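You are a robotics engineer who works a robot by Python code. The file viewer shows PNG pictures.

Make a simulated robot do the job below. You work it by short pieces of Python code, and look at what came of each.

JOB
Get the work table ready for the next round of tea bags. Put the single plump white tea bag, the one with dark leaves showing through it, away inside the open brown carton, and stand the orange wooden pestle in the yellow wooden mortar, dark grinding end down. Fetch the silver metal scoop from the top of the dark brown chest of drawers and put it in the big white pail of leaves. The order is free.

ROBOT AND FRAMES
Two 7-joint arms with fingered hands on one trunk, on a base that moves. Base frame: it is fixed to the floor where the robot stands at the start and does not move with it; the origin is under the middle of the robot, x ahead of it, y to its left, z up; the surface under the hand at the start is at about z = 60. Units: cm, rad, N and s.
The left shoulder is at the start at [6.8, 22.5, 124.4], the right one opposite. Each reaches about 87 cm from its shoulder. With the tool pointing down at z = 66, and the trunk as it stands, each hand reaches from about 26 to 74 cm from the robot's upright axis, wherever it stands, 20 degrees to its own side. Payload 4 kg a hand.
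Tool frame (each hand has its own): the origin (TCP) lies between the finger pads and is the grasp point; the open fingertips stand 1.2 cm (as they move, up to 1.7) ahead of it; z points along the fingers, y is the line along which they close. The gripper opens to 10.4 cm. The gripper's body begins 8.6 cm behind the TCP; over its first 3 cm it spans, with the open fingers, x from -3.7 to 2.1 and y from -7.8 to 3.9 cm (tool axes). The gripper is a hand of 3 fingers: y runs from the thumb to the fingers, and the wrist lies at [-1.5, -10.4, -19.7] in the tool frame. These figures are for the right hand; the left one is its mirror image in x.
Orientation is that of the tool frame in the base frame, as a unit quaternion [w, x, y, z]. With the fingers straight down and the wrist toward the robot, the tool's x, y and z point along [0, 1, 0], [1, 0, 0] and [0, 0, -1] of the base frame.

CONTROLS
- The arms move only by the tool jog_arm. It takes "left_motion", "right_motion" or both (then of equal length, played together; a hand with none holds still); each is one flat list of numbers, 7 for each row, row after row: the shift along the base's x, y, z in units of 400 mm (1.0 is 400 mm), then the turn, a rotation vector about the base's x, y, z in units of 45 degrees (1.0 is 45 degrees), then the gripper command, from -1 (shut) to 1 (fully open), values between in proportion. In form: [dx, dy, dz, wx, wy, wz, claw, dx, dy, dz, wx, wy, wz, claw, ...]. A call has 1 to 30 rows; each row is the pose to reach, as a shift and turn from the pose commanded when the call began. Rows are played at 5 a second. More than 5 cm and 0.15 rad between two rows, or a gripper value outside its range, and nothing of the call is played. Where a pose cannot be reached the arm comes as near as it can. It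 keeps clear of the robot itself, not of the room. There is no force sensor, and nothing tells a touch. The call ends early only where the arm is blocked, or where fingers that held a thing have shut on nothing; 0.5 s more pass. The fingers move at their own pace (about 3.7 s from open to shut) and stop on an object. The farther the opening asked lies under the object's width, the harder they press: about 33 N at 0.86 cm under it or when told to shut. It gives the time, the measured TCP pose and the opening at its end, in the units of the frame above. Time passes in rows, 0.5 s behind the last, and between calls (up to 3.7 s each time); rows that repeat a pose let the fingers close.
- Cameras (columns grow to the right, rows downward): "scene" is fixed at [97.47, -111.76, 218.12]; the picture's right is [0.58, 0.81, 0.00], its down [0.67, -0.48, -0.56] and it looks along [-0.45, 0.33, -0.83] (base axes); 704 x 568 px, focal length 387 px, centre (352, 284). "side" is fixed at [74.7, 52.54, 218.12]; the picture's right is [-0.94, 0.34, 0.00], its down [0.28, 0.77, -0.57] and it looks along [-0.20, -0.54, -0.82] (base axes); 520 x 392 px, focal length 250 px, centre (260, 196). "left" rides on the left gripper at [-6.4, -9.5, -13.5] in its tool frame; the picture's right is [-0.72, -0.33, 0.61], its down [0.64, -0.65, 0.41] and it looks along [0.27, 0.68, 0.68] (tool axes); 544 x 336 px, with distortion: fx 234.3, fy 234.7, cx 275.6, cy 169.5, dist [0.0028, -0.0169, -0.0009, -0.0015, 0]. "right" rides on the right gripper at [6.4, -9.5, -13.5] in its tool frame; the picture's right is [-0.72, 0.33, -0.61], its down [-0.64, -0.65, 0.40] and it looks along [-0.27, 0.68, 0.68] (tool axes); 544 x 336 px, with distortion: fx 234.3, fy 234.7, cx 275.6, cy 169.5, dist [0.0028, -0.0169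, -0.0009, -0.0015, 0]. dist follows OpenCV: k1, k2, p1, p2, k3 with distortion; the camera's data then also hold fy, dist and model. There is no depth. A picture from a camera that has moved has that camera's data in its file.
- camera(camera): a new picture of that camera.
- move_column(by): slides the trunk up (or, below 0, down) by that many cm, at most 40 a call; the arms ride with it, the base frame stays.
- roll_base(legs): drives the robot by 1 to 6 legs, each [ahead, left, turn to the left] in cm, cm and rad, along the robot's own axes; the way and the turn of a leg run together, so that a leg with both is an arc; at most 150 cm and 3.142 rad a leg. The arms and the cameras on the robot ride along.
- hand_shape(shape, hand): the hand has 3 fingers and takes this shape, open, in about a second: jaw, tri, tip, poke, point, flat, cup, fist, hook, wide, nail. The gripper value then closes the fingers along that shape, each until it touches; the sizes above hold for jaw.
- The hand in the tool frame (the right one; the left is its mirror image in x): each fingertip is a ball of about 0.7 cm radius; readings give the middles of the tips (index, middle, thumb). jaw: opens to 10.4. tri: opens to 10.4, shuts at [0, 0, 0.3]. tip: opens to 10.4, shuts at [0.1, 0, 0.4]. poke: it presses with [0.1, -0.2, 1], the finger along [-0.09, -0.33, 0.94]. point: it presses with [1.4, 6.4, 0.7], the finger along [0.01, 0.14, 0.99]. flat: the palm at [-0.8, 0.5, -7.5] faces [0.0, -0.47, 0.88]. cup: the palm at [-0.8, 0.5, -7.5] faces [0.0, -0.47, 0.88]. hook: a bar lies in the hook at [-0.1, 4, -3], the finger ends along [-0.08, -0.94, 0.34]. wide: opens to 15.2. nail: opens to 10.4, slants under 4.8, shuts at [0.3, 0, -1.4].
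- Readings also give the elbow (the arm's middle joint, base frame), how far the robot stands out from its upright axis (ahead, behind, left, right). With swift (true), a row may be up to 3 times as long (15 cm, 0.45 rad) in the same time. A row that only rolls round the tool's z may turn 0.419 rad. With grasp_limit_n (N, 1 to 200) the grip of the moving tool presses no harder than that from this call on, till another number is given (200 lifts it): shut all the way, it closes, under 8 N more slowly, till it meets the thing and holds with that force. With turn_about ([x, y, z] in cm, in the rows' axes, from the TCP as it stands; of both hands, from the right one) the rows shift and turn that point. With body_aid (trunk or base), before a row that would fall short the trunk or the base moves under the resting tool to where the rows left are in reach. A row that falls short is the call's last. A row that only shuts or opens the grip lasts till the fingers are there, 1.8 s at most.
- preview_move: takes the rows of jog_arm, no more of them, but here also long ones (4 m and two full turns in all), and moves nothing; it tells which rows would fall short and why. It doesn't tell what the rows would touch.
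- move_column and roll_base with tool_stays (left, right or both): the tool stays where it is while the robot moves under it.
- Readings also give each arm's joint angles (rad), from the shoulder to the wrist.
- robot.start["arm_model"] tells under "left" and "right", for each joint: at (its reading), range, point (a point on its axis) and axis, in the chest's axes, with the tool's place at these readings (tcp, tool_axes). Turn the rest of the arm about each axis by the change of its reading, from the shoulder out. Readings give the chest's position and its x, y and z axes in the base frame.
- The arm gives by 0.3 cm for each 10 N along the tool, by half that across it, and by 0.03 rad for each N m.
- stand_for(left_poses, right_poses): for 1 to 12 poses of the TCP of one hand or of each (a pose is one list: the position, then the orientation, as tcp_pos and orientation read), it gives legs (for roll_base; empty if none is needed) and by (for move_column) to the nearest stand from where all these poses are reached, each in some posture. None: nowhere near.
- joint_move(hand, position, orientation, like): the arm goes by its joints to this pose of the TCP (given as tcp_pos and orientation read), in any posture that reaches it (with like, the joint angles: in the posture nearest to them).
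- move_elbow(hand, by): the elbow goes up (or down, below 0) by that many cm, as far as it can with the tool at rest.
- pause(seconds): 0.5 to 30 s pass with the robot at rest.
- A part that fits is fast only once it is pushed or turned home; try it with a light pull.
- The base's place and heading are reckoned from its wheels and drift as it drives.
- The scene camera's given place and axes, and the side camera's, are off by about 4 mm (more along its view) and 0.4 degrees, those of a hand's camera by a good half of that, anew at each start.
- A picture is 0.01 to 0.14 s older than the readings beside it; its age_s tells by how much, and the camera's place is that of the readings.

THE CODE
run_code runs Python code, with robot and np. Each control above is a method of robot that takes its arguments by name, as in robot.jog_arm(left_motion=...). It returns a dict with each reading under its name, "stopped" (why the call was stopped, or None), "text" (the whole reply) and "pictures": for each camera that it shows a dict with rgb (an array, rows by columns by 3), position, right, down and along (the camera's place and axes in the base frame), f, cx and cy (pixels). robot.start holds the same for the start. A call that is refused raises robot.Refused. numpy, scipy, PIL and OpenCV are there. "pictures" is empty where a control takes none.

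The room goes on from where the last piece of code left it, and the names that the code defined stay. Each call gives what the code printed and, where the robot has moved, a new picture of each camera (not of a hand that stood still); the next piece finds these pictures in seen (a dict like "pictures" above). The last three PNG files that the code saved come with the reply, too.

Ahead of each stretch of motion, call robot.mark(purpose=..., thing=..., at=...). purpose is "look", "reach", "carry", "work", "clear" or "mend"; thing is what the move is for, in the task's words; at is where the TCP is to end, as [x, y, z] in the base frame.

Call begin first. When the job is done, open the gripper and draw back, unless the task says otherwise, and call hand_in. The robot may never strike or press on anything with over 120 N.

Request:
begin()

```text
The code runs in /workdir/runs/start0.
t: 0.0
left_tcp_pos: [41.11, 29.52, 99.09]
left_orientation: [0.0, 0.707, 0.707, -0.001]
left_width: 10.37
left_shape: jaw
left_fingertips: [[-0.61, 5.79, 0.32], [1.17, 5.92, 0.42], [0.0, -5.94, 0.18]]
left_joint angles: [-0.087, 0.792, 0.127, 2.506, 0.674, -1.632, 0.529]
left_elbow: [7.4, 45.67, 102.01]
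right_tcp_pos: [49.59, -11.64, 100.51]
right_orientation: [-0.001, 0.707, 0.707, -0.001]
right_width: 10.36
right_shape: jaw
right_fingertips: [[0.58, 5.78, 0.27], [-1.16, 5.93, 0.42], [-0.03, -5.95, 0.19]]
right_joint angles: [0.592, 0.656, -0.567, 2.271, 0.463, -1.827, 0.977]
right_elbow: [27.09, -38.79, 104.72]
trunk travel left (down, up): [-65.9, 28.1]
robot x, y, heading: [0.07, 0.17, 0.002]
stands out: [57.2, 30.5, 53.7, 46.4]
chest position: [0.26, 0.04, 124.18]
chest axes: [[1.0, 0.0, -0.0018], [0.0, 1.0, -0.0006], [0.0018, 0.0006, 1.0]]
at 0 s; pictures: scene, right, left, side
```

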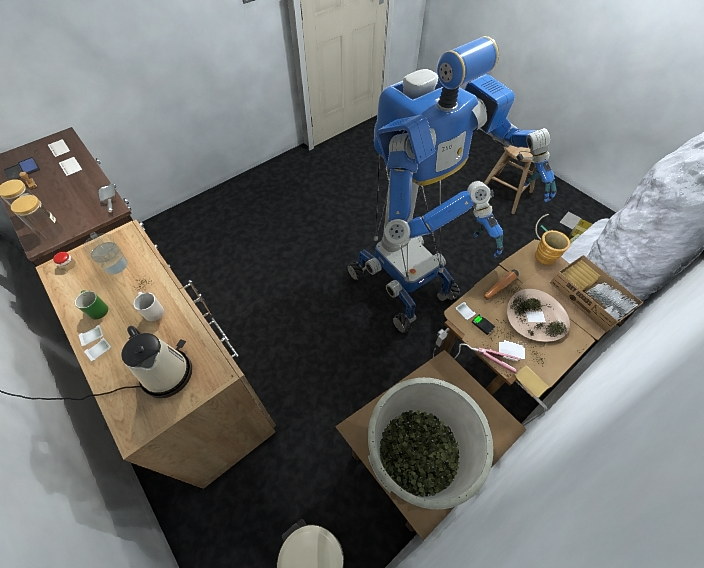

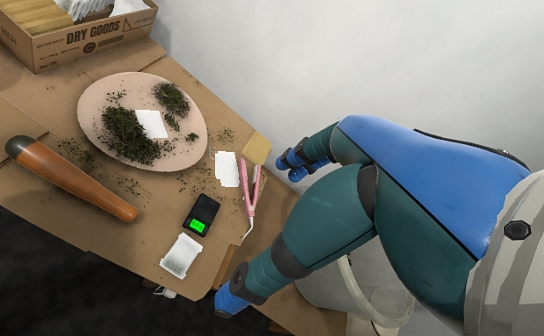

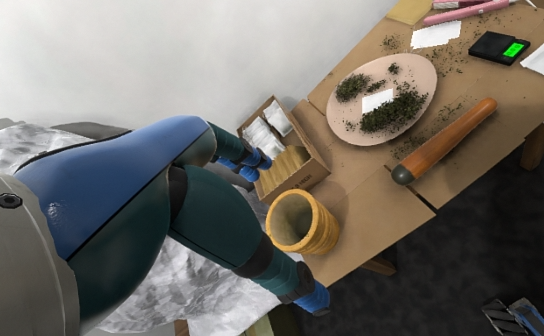

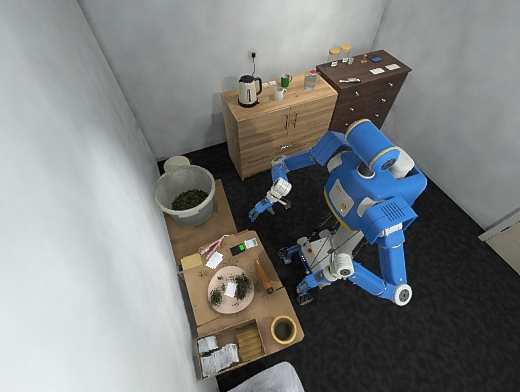

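```python
from PIL import Image
import cv2, os
S=robot.start
print(S.keys())
for k,p in S['pictures'].items():
    print(k,{a:b for a,b in p.items() if a!='rgb'})
print(S['arm_model'])
def crop(p,box,s,name):
    im=Image.fromarray(p['rgb']).crop(box)
    im=im.resize((im.width*s,im.height*s),Image.BICUBIC); im.save(name)
P0=S['pictures']
crop(P0['scene'],(430,200,660,420),5,'a.png')
crop(P0['right'],(0,0,300,336),4,'b.png')
crop(P0['side'],(170,215,320,390),6,'c.png')
print(os.getcwd(),os.listdir('.'))
```

```text
dict_keys(['stopped', 'text', 't', 'left_tcp_pos', 'left_orientation', 'left_width', 'left_shape', 'left_fingertips', 'left_joint angles', 'left_elbow', 'right_tcp_pos', 'right_orientation', 'right_width', 'right_shape', 'right_fingertips', 'right_joint angles', 'right_elbow', 'trunk travel left (down, up)', 'robot x, y, heading', 'stands out', 'chest position', 'chest axes', 'pictures', 'arm_model'])
scene {'position': array([  97.47, -111.76,  218.12]), 'right': array([0.5822, 0.8131, 0.    ]), 'down': array([ 0.6741, -0.4827, -0.559 ]), 'along': array([-0.4545,  0.3255, -0.8291]), 'f': 387.4, 'cx': 352.0, 'cy': 284.0, 'age_s': 0.028}
right {'position': array([ 40.2 ,  -5.19, 114.12]), 'right': array([ 0.3268, -0.719 ,  0.6134]), 'down': array([-0.6535, -0.6408, -0.4029]), 'along': array([ 0.6827, -0.2692, -0.6793]), 'f': 234.3, 'cx': 275.6, 'cy': 169.5, 'fy': 234.7, 'dist': array([ 0.0028, -0.0169, -0.0009, -0.0015,  0.    ]), 'model': 'radial', 'age_s': 0.036}
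left {'position': array([ 31.61,  23.1 , 112.6 ]), 'right': array([-0.3269, -0.7187, -0.6136]), 'down': array([-0.6526,  0.6413, -0.4035]), 'along': array([ 0.6836,  0.2685, -0.6788]), 'f': 234.3, 'cx': 275.6, 'cy': 169.5, 'fy': 234.7, 'dist': array([ 0.0028, -0.0169, -0.0009, -0.0015,  0.    ]), 'model': 'radial', 'age_s': 0.052}
side {'position': array([ 74.7 ,  52.54, 218.12]), 'right': array([-0.9396,  0.3424,  0.    ]), 'down': array([ 0.2809,  0.7709, -0.5717]), 'along': array([-0.1957, -0.5371, -0.8205]), 'f': 250.4, 'cx': 260.0, 'cy': 196.0, 'age_s': 0.052}
{'left': {'at': [-0.08744, 0.79273, 0.12811, 2.50647, 0.67387, -1.63118, 0.52936], 'range': [[-1.15192, 2.96706], [-0.40143, 2.56563], [-2.56563, 2.56563], [0.03491, 2.51327], [-2.86234, 2.86234], [-2.00713, 2.00713], [-3.00197, 3.00197]], 'point': [[6.78, 15.42, 0.11], [6.6, 22.42, 0.12], [5.87, 29.25, -6.59], [7.16, 45.54, -22.2], [16.08, 41.92, -17.6], [30.23, 30.94, -5.24], [33.55, 30.95, -9.62]], 'axis': [[0.0005, -0.9552, -0.2961], [0.9963, 0.0258, -0.0815], [0.0756, -0.7117, 0.6984], [0.0876, -0.693, -0.7156], [-0.6502, 0.5045, -0.5681], [-0.4025, -0.8629, -0.3056], [-0.6039, -0.0005, 0.797]], 'slides': [False, False, False, False, False, False, False], 'tcp': [40.72, 29.45, -24.94], 'tool_axes': [[0.0001, 1.0, 0.0007], [1.0, -0.0001, 0.0027], [0.0027, 0.0007, -1.0]]}, 'right': {'at': [0.59167, 0.65659, -0.5681, 2.26998, 0.46199, -1.82649, 0.97773], 'range': [[-1.15192, 2.96706], [-0.40143, 2.56563], [-2.56563, 2.56563], [0.03491, 2.51327], [-2.86234, 2.86234], [-2.00713, 2.00713], [-3.00197, 3.00197]], 'point': [[6.78, -15.58, 0.09], [7.93, -22.47, 0.42], [12.96, -27.88, -5.71], [27.1, -38.76, -19.58], [32.71, -30.74, -15.34], [38.76, -13.29, -3.83], [42.08, -13.28, -8.22]], 'axis': [[-0.0005, -0.9555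, 0.2949], [-0.8291, -0.1645, -0.5344], [0.5237, -0.563, -0.6393], [0.2811, -0.5942, 0.7536], [0.2784, 0.802, 0.5286], [0.6609, -0.5592, 0.5004], [0.6038, 0.0004, -0.7971]], 'slides': [False, False, False, False, False, False, False], 'tcp': [49.26, -11.77, -23.53], 'tool_axes': [[0.0001, 1.0, 0.0006], [1.0, -0.0001, 0.0025], [0.0025, 0.0006, -1.0]]}}
/workdir/runs/start0 ['now.json', '.link', '.new', 'a.png', '.mark', 'c.png', '.shown', 'printed.txt', 'pics', 'b.png']
at 0 s; pictures: a.png, b.png, c.png
```

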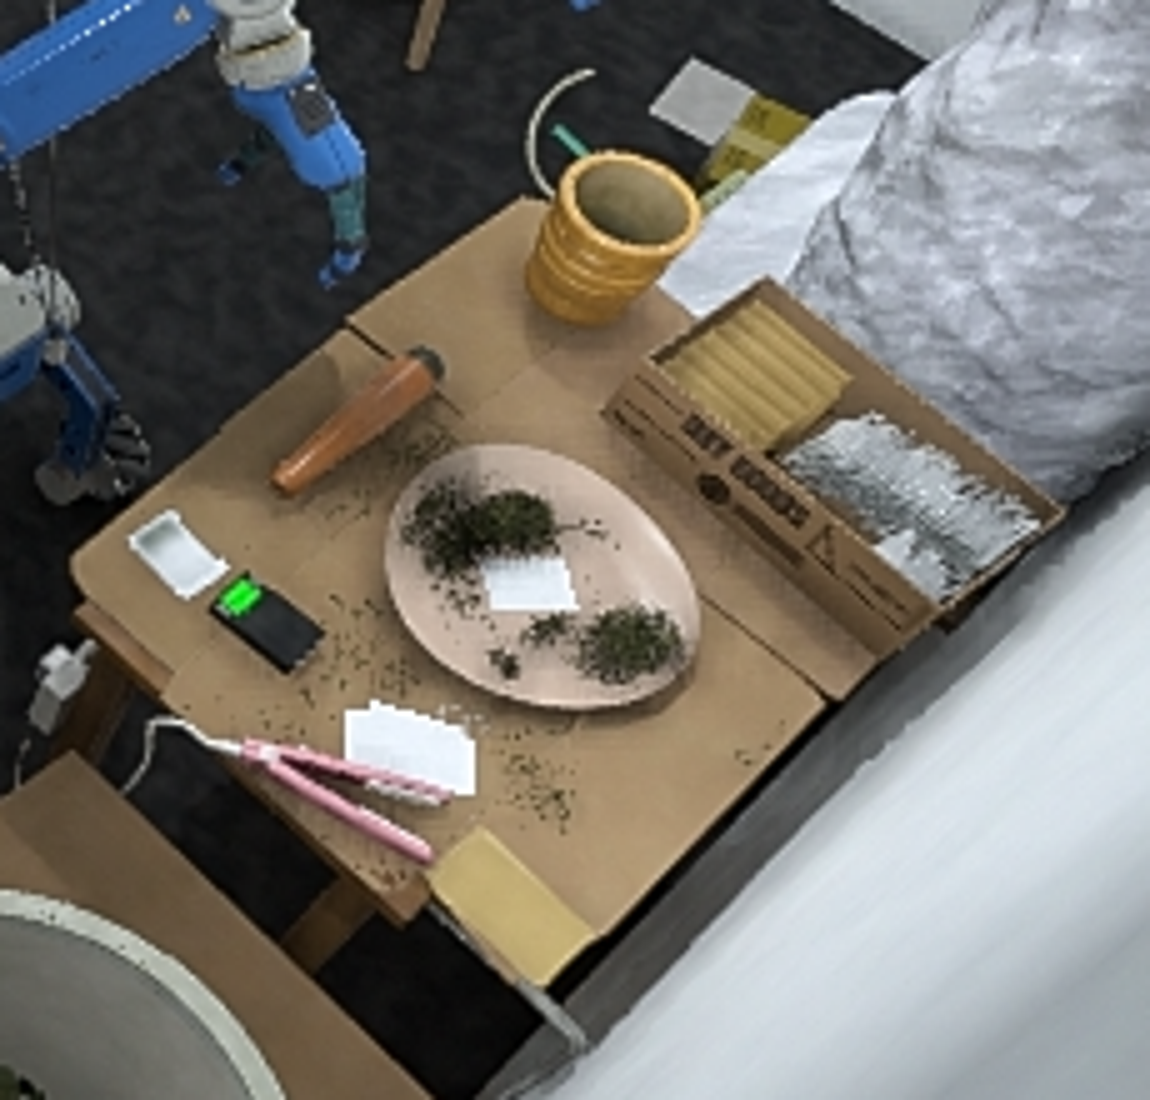

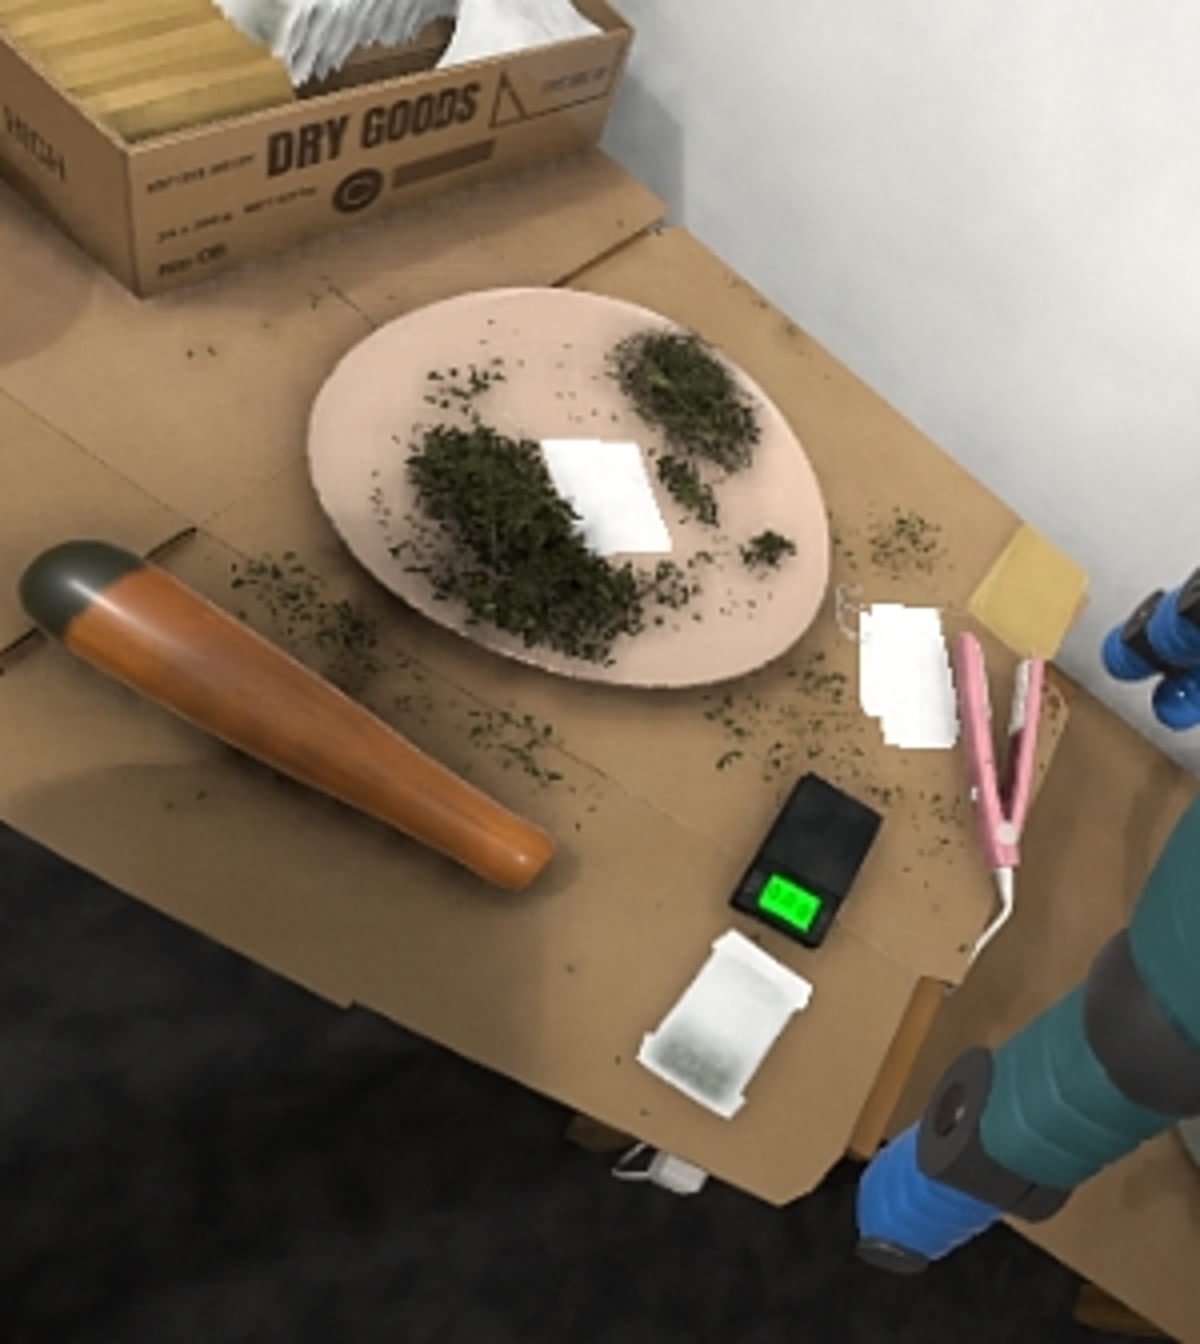

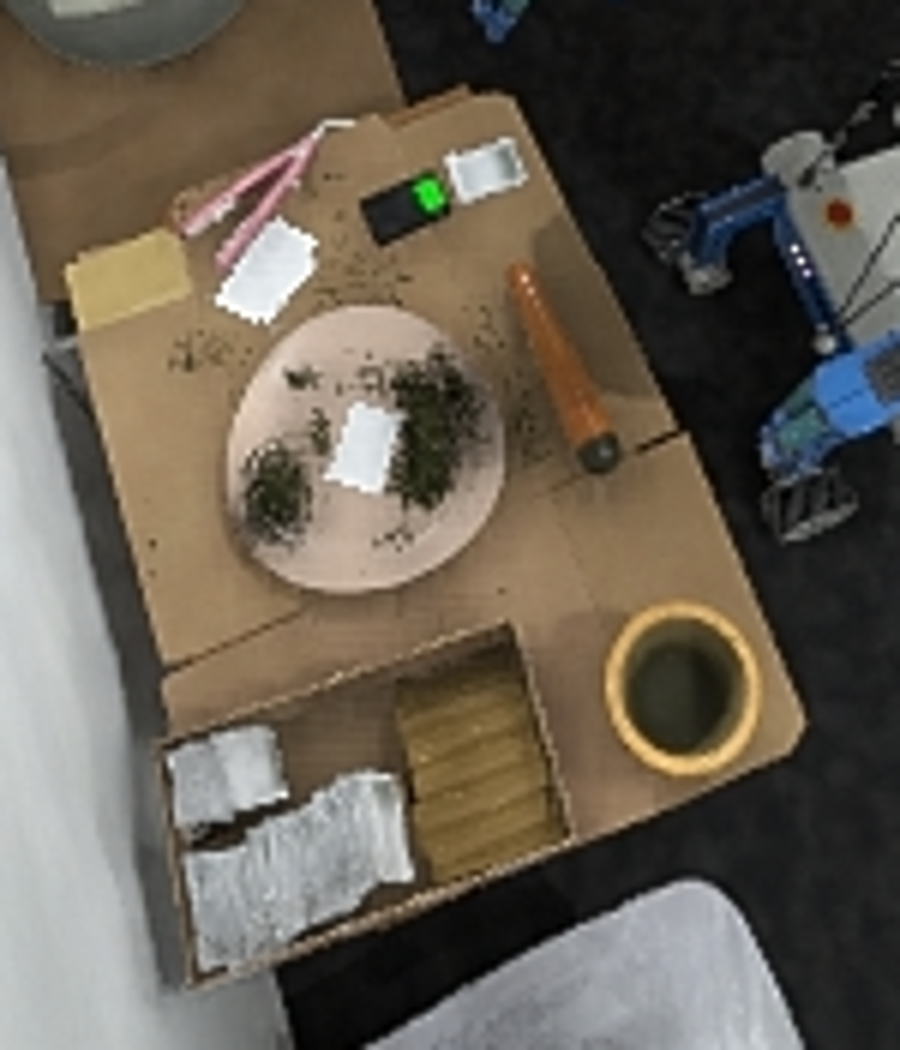

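```python
crop(P0['left'],(230,0,544,336),4,'a.png')
crop(P0['scene'],(0,110,180,290),6,'b.png')
crop(P0['side'],(300,30,430,140),8,'c.png')
```

```text
at 0 s; pictures: a.png, b.png, c.png
```

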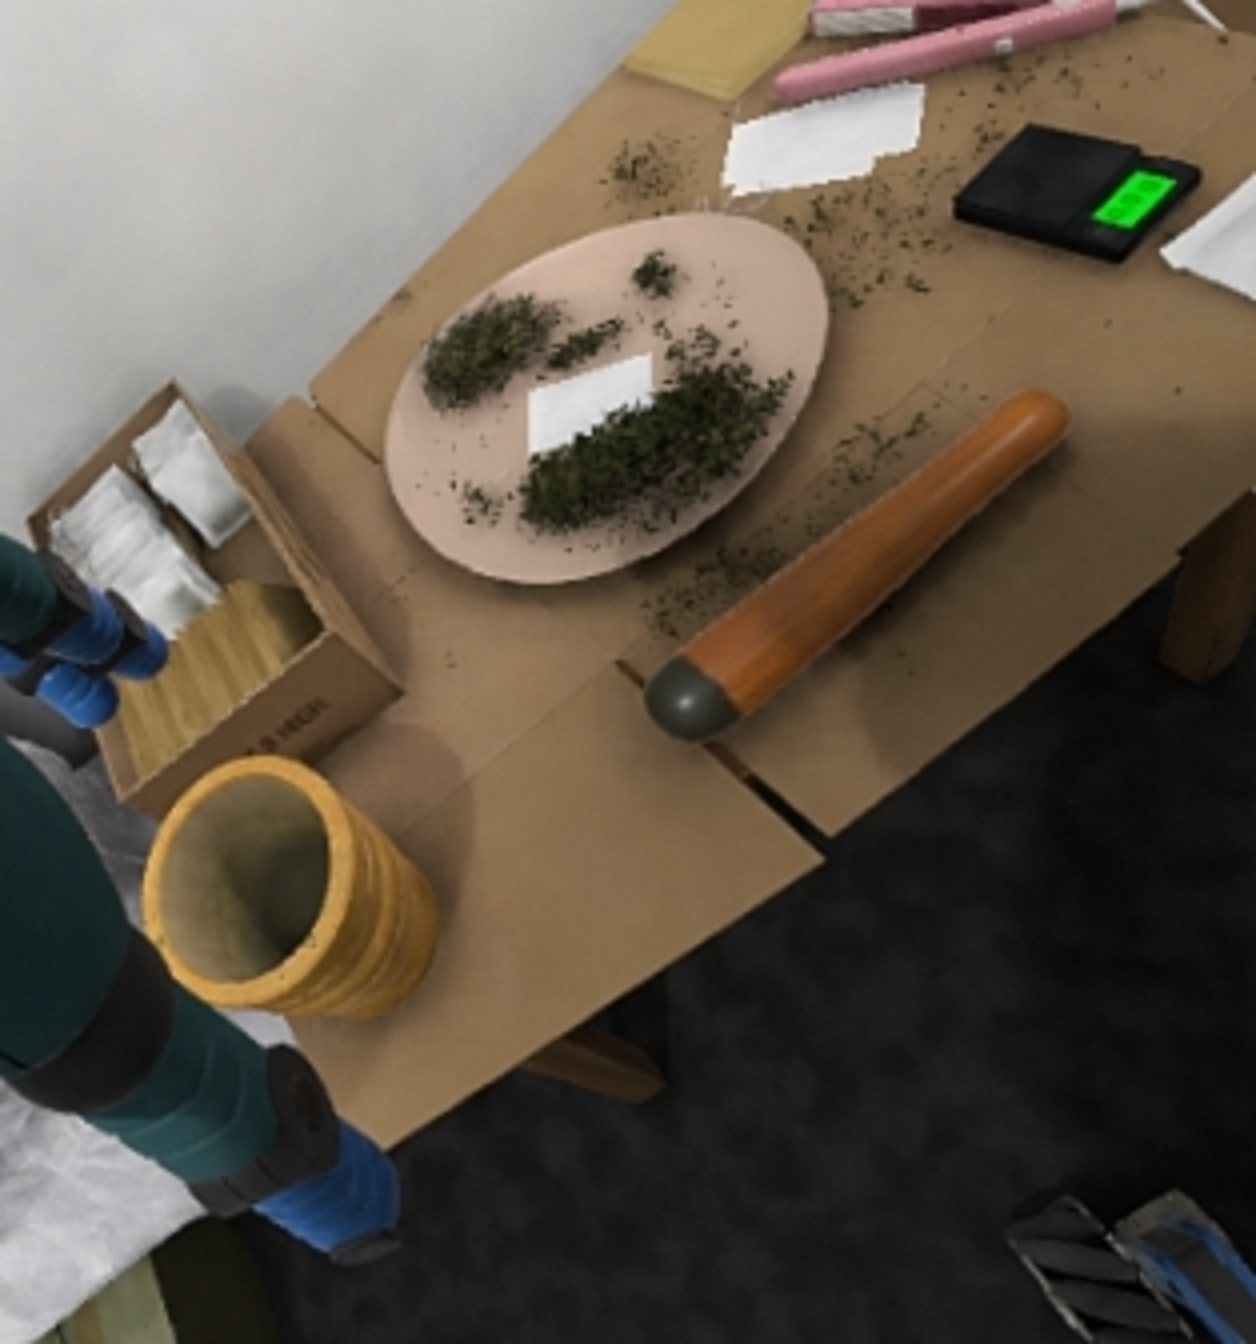

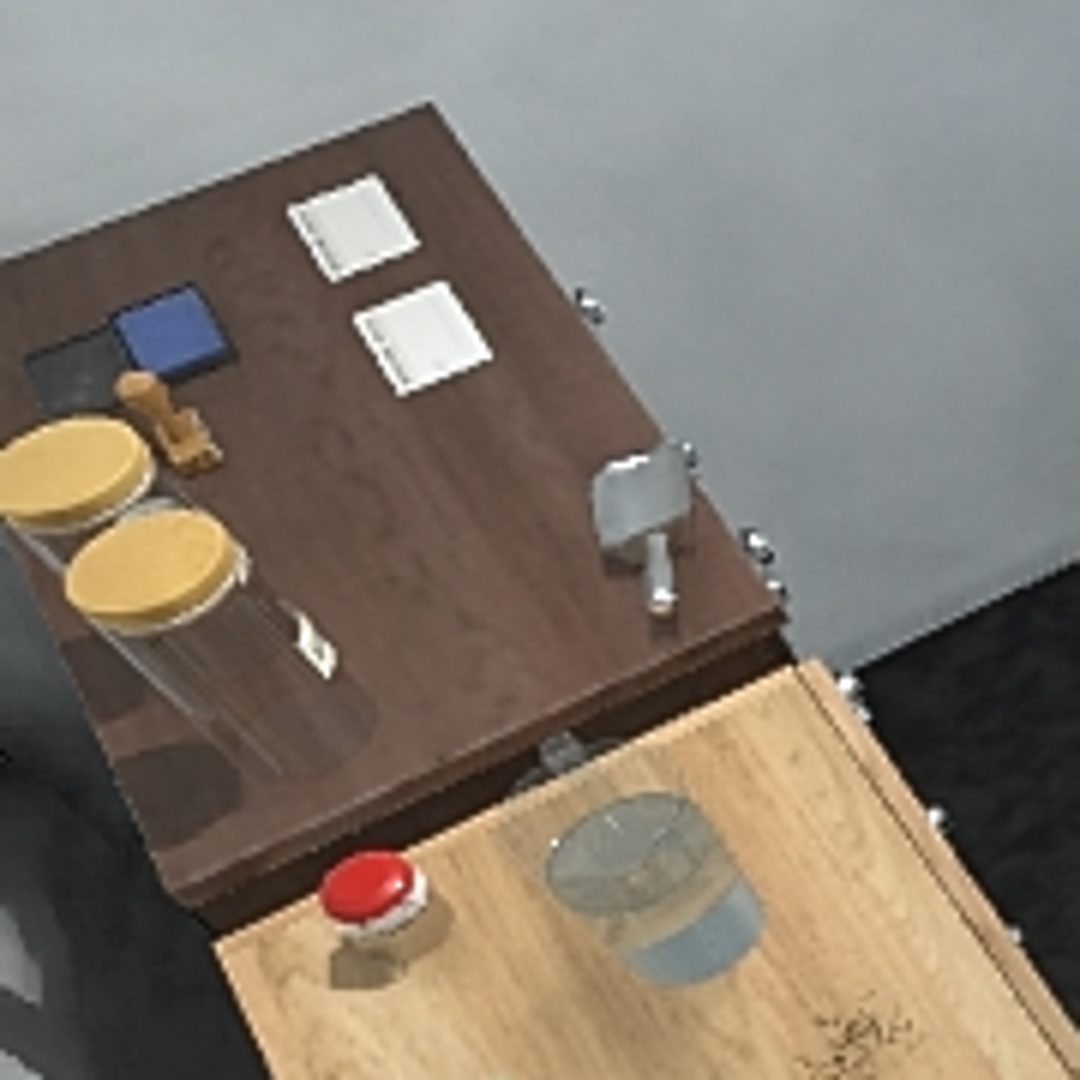

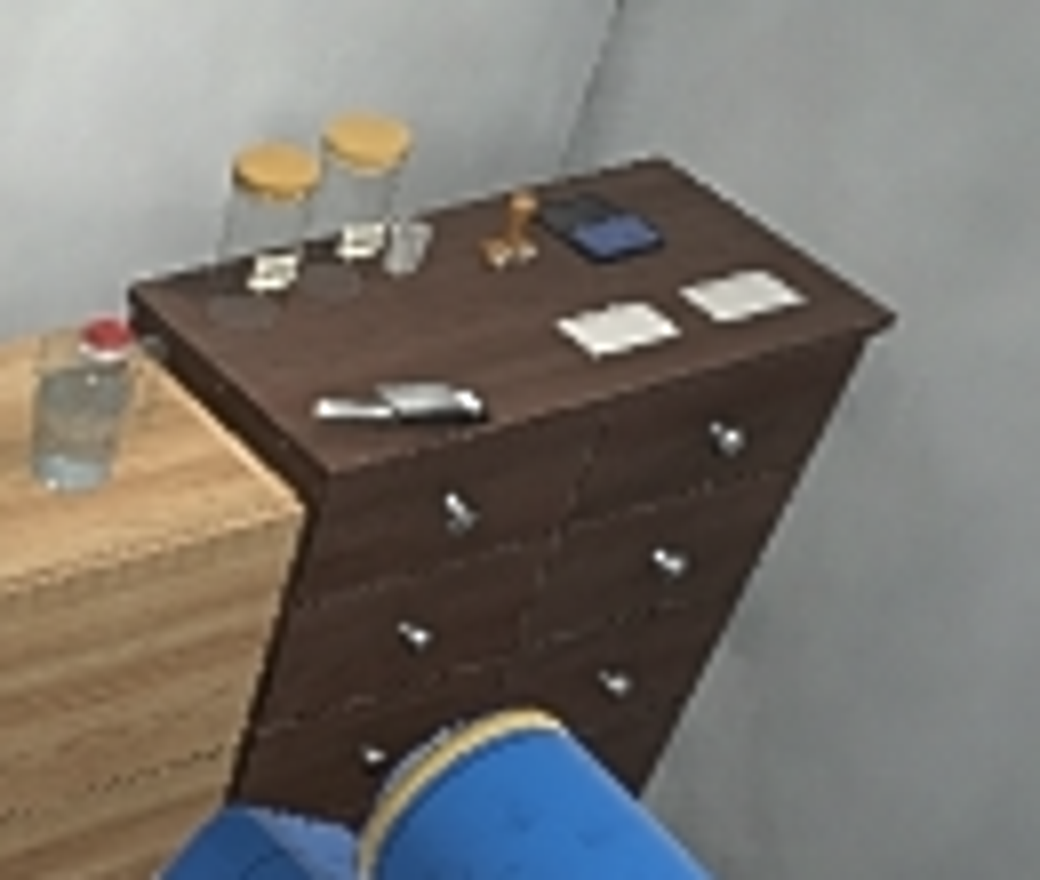

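```python
from scipy.spatial.transform import Rotation as Rot, Slerp
np.set_printoptions(precision=2,suppress=True,linewidth=160)
def ray(p,u,v):
    x=(u-p['cx'])/p['f']; y=(v-p['cy'])/p.get('fy',p['f'])
    if 'dist' in p:
        x,y=cv2.undistortPoints(np.array([[[x,y]]],float),np.eye(3),np.array(p['dist'],float))[0,0]
    d=x*np.array(p['right'])+y*np.array(p['down'])+np.array(p['along'])
    return np.array(p['position'],float),d/np.linalg.norm(d)
def proj(p,X):
    X=np.atleast_2d(np.array(X,float))-p['position']
    c=np.stack([X@p['right'],X@p['down'],X@p['along']],1)
    K=np.array([[p['f'],0,p['cx']],[0,p.get('fy',p['f']),p['cy']],[0,0,1]],float)
    return cv2.projectPoints(c,np.zeros(3),np.zeros(3),K,np.array(p.get('dist',np.zeros(5)),float))[0][:,0]
def onz(p,u,v,z):
    o,d=ray(p,u,v); return o+d*(z-o[2])/d[2]
def tri(*obs):
    A=np.zeros((3,3));b=np.zeros(3);rs=[]
    for p,u,v in obs:
        o,d=ray(p,u,v);M=np.eye(3)-np.outer(d,d);A+=M;b+=M@o;rs.append((M,o))
    X=np.linalg.solve(A,b)
    return X,np.array([np.linalg.norm(M@(X-o)) for M,o in rs])
sc=lambda u,v:(P0['scene'],430+u/5,200+v/5)
ri=lambda u,v:(P0['right'],u/4,v/4)
si=lambda u,v:(P0['side'],170+u/6,215+v/6)
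le=lambda u,v:(P0['left'],230+u/4,v/4)
print('display',tri(sc(240,597),ri(789,902),si(428,193),le(1134,199)))
print('bag c1',tri(sc(229,567),ri(731,929),si(459,203),le(1161,254)))
print('bag c2',tri(sc(187,598),ri(812,988),si(445,154)))
print('bag c3',tri(sc(129,541),ri(731,1118),si(511,137)))
print('bag c4',tri(sc(173,510),ri(638,1056),si(527,182)))
print('pestle dark',tri(sc(424,366),ri(78,592),si(599,452),le(690,698)))
print('pestle thin',tri(sc(288,478),ri(518,853),si(519,276),le(1038,422)))
print('mortar top',tri(sc(629,201),si(683,688),le(249,882)))
print('carton top near right',tri(sc(647,359),ri(130,150),si(510,622),le(331,628)))
print('carton bottom near right',tri(sc(602,411),ri(140,296),le(404,692)))
print('carton top far right',tri(sc(940,607),ri(632,28),si(158,745),le(174,379)))
print('carton top far left',tri(sc(1065,512),si(190,986),le(26,522)))
print('carton top near left',tri(sc(770,277),si(574,840),le(120,799)))
print('seam',tri(ri(193,530),le(617,660)))
print('seam2',tri(sc(346,322),si(688,432),le(824,857)))
sc2=lambda u,v:(P0['scene'],u/6,110+v/6)
si2=lambda u,v:(P0['side'],300+u/8,30+v/8)
print('chest fl',tri(sc2(782,604),si2(328,473)))
print('chest fr',tri(sc2(430,100),si2(897,317)))
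print('chest bl',tri(sc2(170,893),si2(130,289)))
print('scoop handle end',tri(sc2(661,604),si2(318,408)))
print('scoop handle root',tri(sc2(656,537),si2(390,410)))
print('paper',tri(sc2(423,337),si2(618,328)))
print('sideboard corner',tri(sc2(820,660),si2(303,510)))
```

```text
display (array([ 62.48, -14.81,  62.  ]), array([1.11, 0.09, 0.86, 0.5 ]))
bag c1 (array([ 59.55, -13.  ,  61.41]), array([1.14, 0.18, 0.87, 0.39]))
bag c2 (array([ 59.33, -18.82,  61.85]), array([0.74, 0.16, 0.77]))
bag c3 (array([ 51.74, -18.66,  61.48]), array([0.74, 0.13, 0.64]))
bag c4 (array([ 51.83, -12.94,  61.55]), array([0.84, 0.2 , 0.73]))
pestle dark (array([54.95, 17.64, 63.46]), array([0.92, 0.32, 0.82, 0.41]))
pestle thin (array([56.21, -2.37, 62.76]), array([1.05, 0.19, 0.91, 0.23]))
mortar top (array([56.34, 40.32, 73.88]), array([1.11, 1.07, 0.17]))
carton top near right (array([68.64, 29.79, 70.22]), array([1.07, 0.32, 0.87, 0.3 ]))
carton bottom near right (array([67.72, 29.12, 61.9 ]), array([0.44, 0.47, 0.61]))
carton top far right (array([100.19,  28.47,  70.49]), array([1.01, 0.46, 0.87, 0.27]))
carton top far left (array([100.99,  46.14,  70.69]), array([1.02, 0.94, 0.14]))
carton top near left (array([69.17, 47.33, 70.62]), array([0.88, 0.76, 0.17]))
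seam (array([61.18, 18.76, 60.1 ]), array([0.27, 0.27]))
seam2 (array([45.76, 18.24, 60.61]), array([0.98, 0.42, 0.59]))
chest fl (array([ -67.57, -120.44,   86.74]), array([0.75, 0.75]))
chest fr (array([-151.71, -126.2 ,   86.58]), array([0.92, 0.92]))
chest bl (array([ -65.55, -165.22,   86.02]), array([0.67, 0.67]))
scoop handle end (array([ -69.38, -127.75,   89.9 ]), array([0.47, 0.47]))
scoop handle root (array([ -78.22, -126.02,   88.89]), array([0.52, 0.52]))
paper (array([-116.87, -135.21,   86.83]), array([0.69, 0.69]))
sideboard corner (array([ -65.34, -120.27,   82.51]), array([0.58, 0.58]))
at 0 s; pictures: none, as the robot has not moved
```

```python
from scipy.optimize import least_squares
def avgpic(name,n=6):
    ps=[robot.camera(camera=name)['pictures'][name] for i in range(n)]
    p=dict(ps[0]); a=np.stack([q['rgb'] for q in ps]).astype(float)
    print(name,a.std(0).mean())
    p['rgb']=a.mean(0).round().astype(np.uint8); return p
A0={k:avgpic(k,3) for k in P0}
def ortho(p,xr,yr,z,s=20,grid=True):
    # picture: up = +x, left = +y
    xs=np.arange(xr[1],xr[0],-1/s)-.5/s; ys=np.arange(yr[1],yr[0],-1/s)-.5/s
    X,Y=np.meshgrid(xs,ys,indexing='ij')
    P=np.stack([X,Y,np.full_like(X,z)],-1).reshape(-1,3)
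    uv=fproj(p,P).reshape(X.shape+(2,)).astype(np.float32)-.5
    im=cv2.remap(p['rgb'],uv[...,0],uv[...,1],cv2.INTER_CUBIC)
    if grid:
        g=5 if s>=8 else 20
        for x in range(int(np.ceil(xr[0]/g)*g),int(xr[1]),g):
            for y in range(int(np.ceil(yr[0]/g)*g),int(yr[1]),g):
                cv2.drawMarker(im,(int((yr[1]-y)*s),int((xr[1]-x)*s)),(255,0,0),cv2.MARKER_CROSS,7,1)
                cv2.putText(im,str(y),(int((yr[1]-y)*s)-8,12),0,.4,(0,255,255),1)
            cv2.putText(im,str(x),(0,int((xr[1]-x)*s)+4),0,.4,(0,255,255),1)
    return im
def fproj(p,X):
    X=np.atleast_2d(np.array(X,float))-p['position']
    z=X@p['along']; x=X@p['right']/z; y=X@p['down']/z
    if 'dist' in p:
        k1,k2,p1,p2,k3=p['dist']; r2=np.minimum(x*x+y*y,3); f=1+k1*r2+k2*r2*r2
        x,y=x*f+2*p1*x*y+p2*(r2+2*x*x), y*f+p1*(r2+2*y*y)+2*p2*x*y
    return np.stack([x*p['f']+p['cx'],y*p.get('fy',p['f'])+p['cy']],1)
ims=[ortho(A0[k],(42,104),(-32,52),60.4,10) for k in ['right','left','scene','side']]
Image.fromarray(np.vstack([np.hstack(ims[:2]),np.hstack(ims[2:])])).save('a.png')
```

```text
scene 0.5370030184166372
right 2.7377384262546673
left 3.427253049377399
side 0.5367917669449619
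at 0 s; pictures: a.png
```

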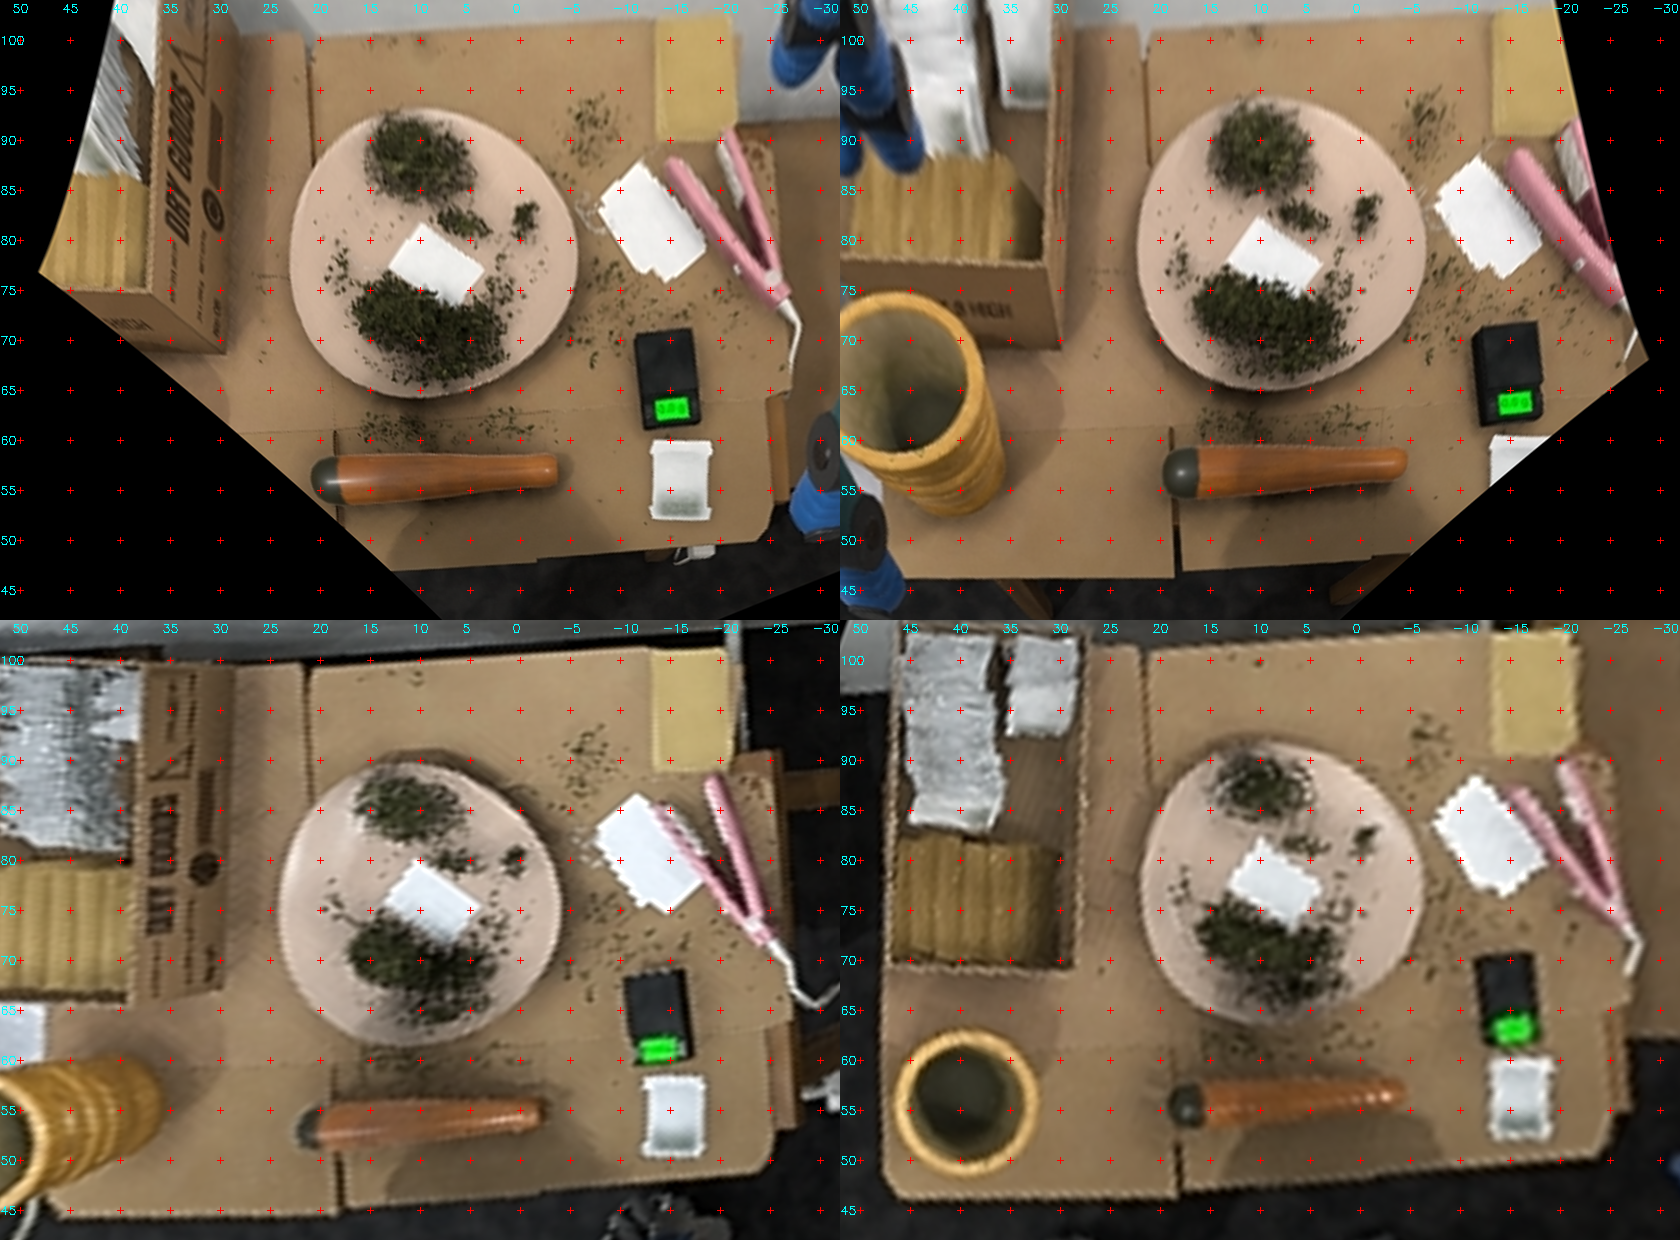

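```python
tracks=[
[sc(240,597),ri(789,902),si(428,193),le(1134,199)],
[sc(229,567),ri(731,929),si(459,203),le(1161,254)],
[sc(187,598),ri(812,988),si(445,154)],
[sc(129,541),ri(731,1118),si(511,137)],
[sc(173,510),ri(638,1056),si(527,182)],
[sc(629,201),si(683,688),le(249,882)],
[sc(647,359),ri(130,150),si(510,622),le(331,628)],
[sc(602,411),ri(140,296),le(404,692)],
[sc(940,607),ri(632,28),si(158,745),le(174,379)],
[sc(1065,512),si(190,986),le(26,522)],
[sc(770,277),si(574,840),le(120,799)],
[ri(193,530),le(617,660)],
[sc(346,322),si(688,432),le(824,857)],
[sc(504,661),ri(768,548),si(301,378),le(654,273)],
[sc(482,826),ri(966,607),si(193,290),le(729,100)],
[sc(474,794),ri(873,603),si(266,323),le(732,196)],
[sc(578,608),ri(540,440),si(327,478),le(528,394)],
[sc2(782,604),si2(328,473)],[sc2(430,100),si2(897,317)],[sc2(170,893),si2(130,289)],[sc2(423,337),si2(618,328)],[sc2(353,227),si2(743,296)],[sc2(820,660),si2(303,510)],[sc2(367,886),si2(106,334)],[sc2(170,332),si2(616,236)],
]
names=['scene','side','left','right']
def adj(p,q):
    R=Rot.from_rotvec(q[3:]).as_matrix(); r=dict(p); r['position']=p['position']+q[:3]
    for k in('right','down','along'): r[k]=R@p[k]
    return r
nm={id(P0[k]):k for k in names}
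def res(x):
    cams={k:adj(P0[k],x[6*i:6*i+6]) for i,k in enumerate(names)}
    r=[]
    for i,k in enumerate(names):
        s=1 if i<2 else .55
        r+=list(x[6*i:6*i+3]/(.35*s))+list(x[6*i+3:6*i+6]/(np.radians(.35)*s))
    for j,t in enumerate(tracks):
        X=x[24+3*j:27+3*j]
        for p,u,v in t: r+=list((fproj(cams[nm[id(p)]],X)[0]-[u,v])/.4)
    return np.array(r)
x0=np.concatenate([np.zeros(24)]+[tri(*t)[0] for t in tracks])
sol=least_squares(res,x0); print(sol.cost,len(sol.fun))
CQ={k:sol.x[6*i:6*i+6] for i,k in enumerate(names)}
for k in names: print(k,CQ[k][:3],np.degrees(CQ[k][3:]))
print(sol.x[24:].reshape(-1,3))
C={k:adj(A0[k],CQ[k]) for k in names}
crop(C['left'],(232,88,342,208),10,'a.png')
crop(C['scene'],(325,340,535,550),5,'b.png')
crop(C['side'],(140,145,345,320),6,'c.png')
```

```text
785.3777846113959 172
scene [ 0.03  0.02 -0.2 ] [ 0.   -0.26 -0.25]
side [-0.29  0.05  0.21] [0.01 0.06 0.25]
left [0.   0.07 0.09] [-0.2   0.4   0.12]
right [ 0.08 -0.09 -0.09] [ 0.01 -0.24 -0.23]
[[  62.85  -14.96   61.43]
 [  59.91  -13.24   60.85]
 [  59.66  -18.88   61.57]
 [  52.13  -18.8    61.42]
 [  52.26  -13.14   61.56]
 [  56.57   40.52   73.06]
 [  69.35   29.82   69.5 ]
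 [  69.08   29.66   60.15]
 [ 100.97   28.34   69.92]
 [ 101.52   46.5    69.78]
 [  69.51   47.65   69.86]
 [  61.53   18.74   59.39]
 [  46.06   18.37   60.05]
 [  81.45   -0.41   61.47]
 [  90.34  -13.54   60.33]
 [  86.56   -9.02   57.21]
 [  79.31   11.97   60.85]
 [ -65.9  -119.68   87.56]
 [-148.36 -124.98   87.76]
 [ -63.69 -163.94   87.06]
 [-114.18 -134.01   87.84]
 [-133.32 -135.25   87.68]
 [ -63.63 -119.51   83.29]
 [ -53.73 -151.85   89.24]
 [-124.89 -150.73   89.2 ]]
at 0 s; pictures: a.png, b.png, c.png
```

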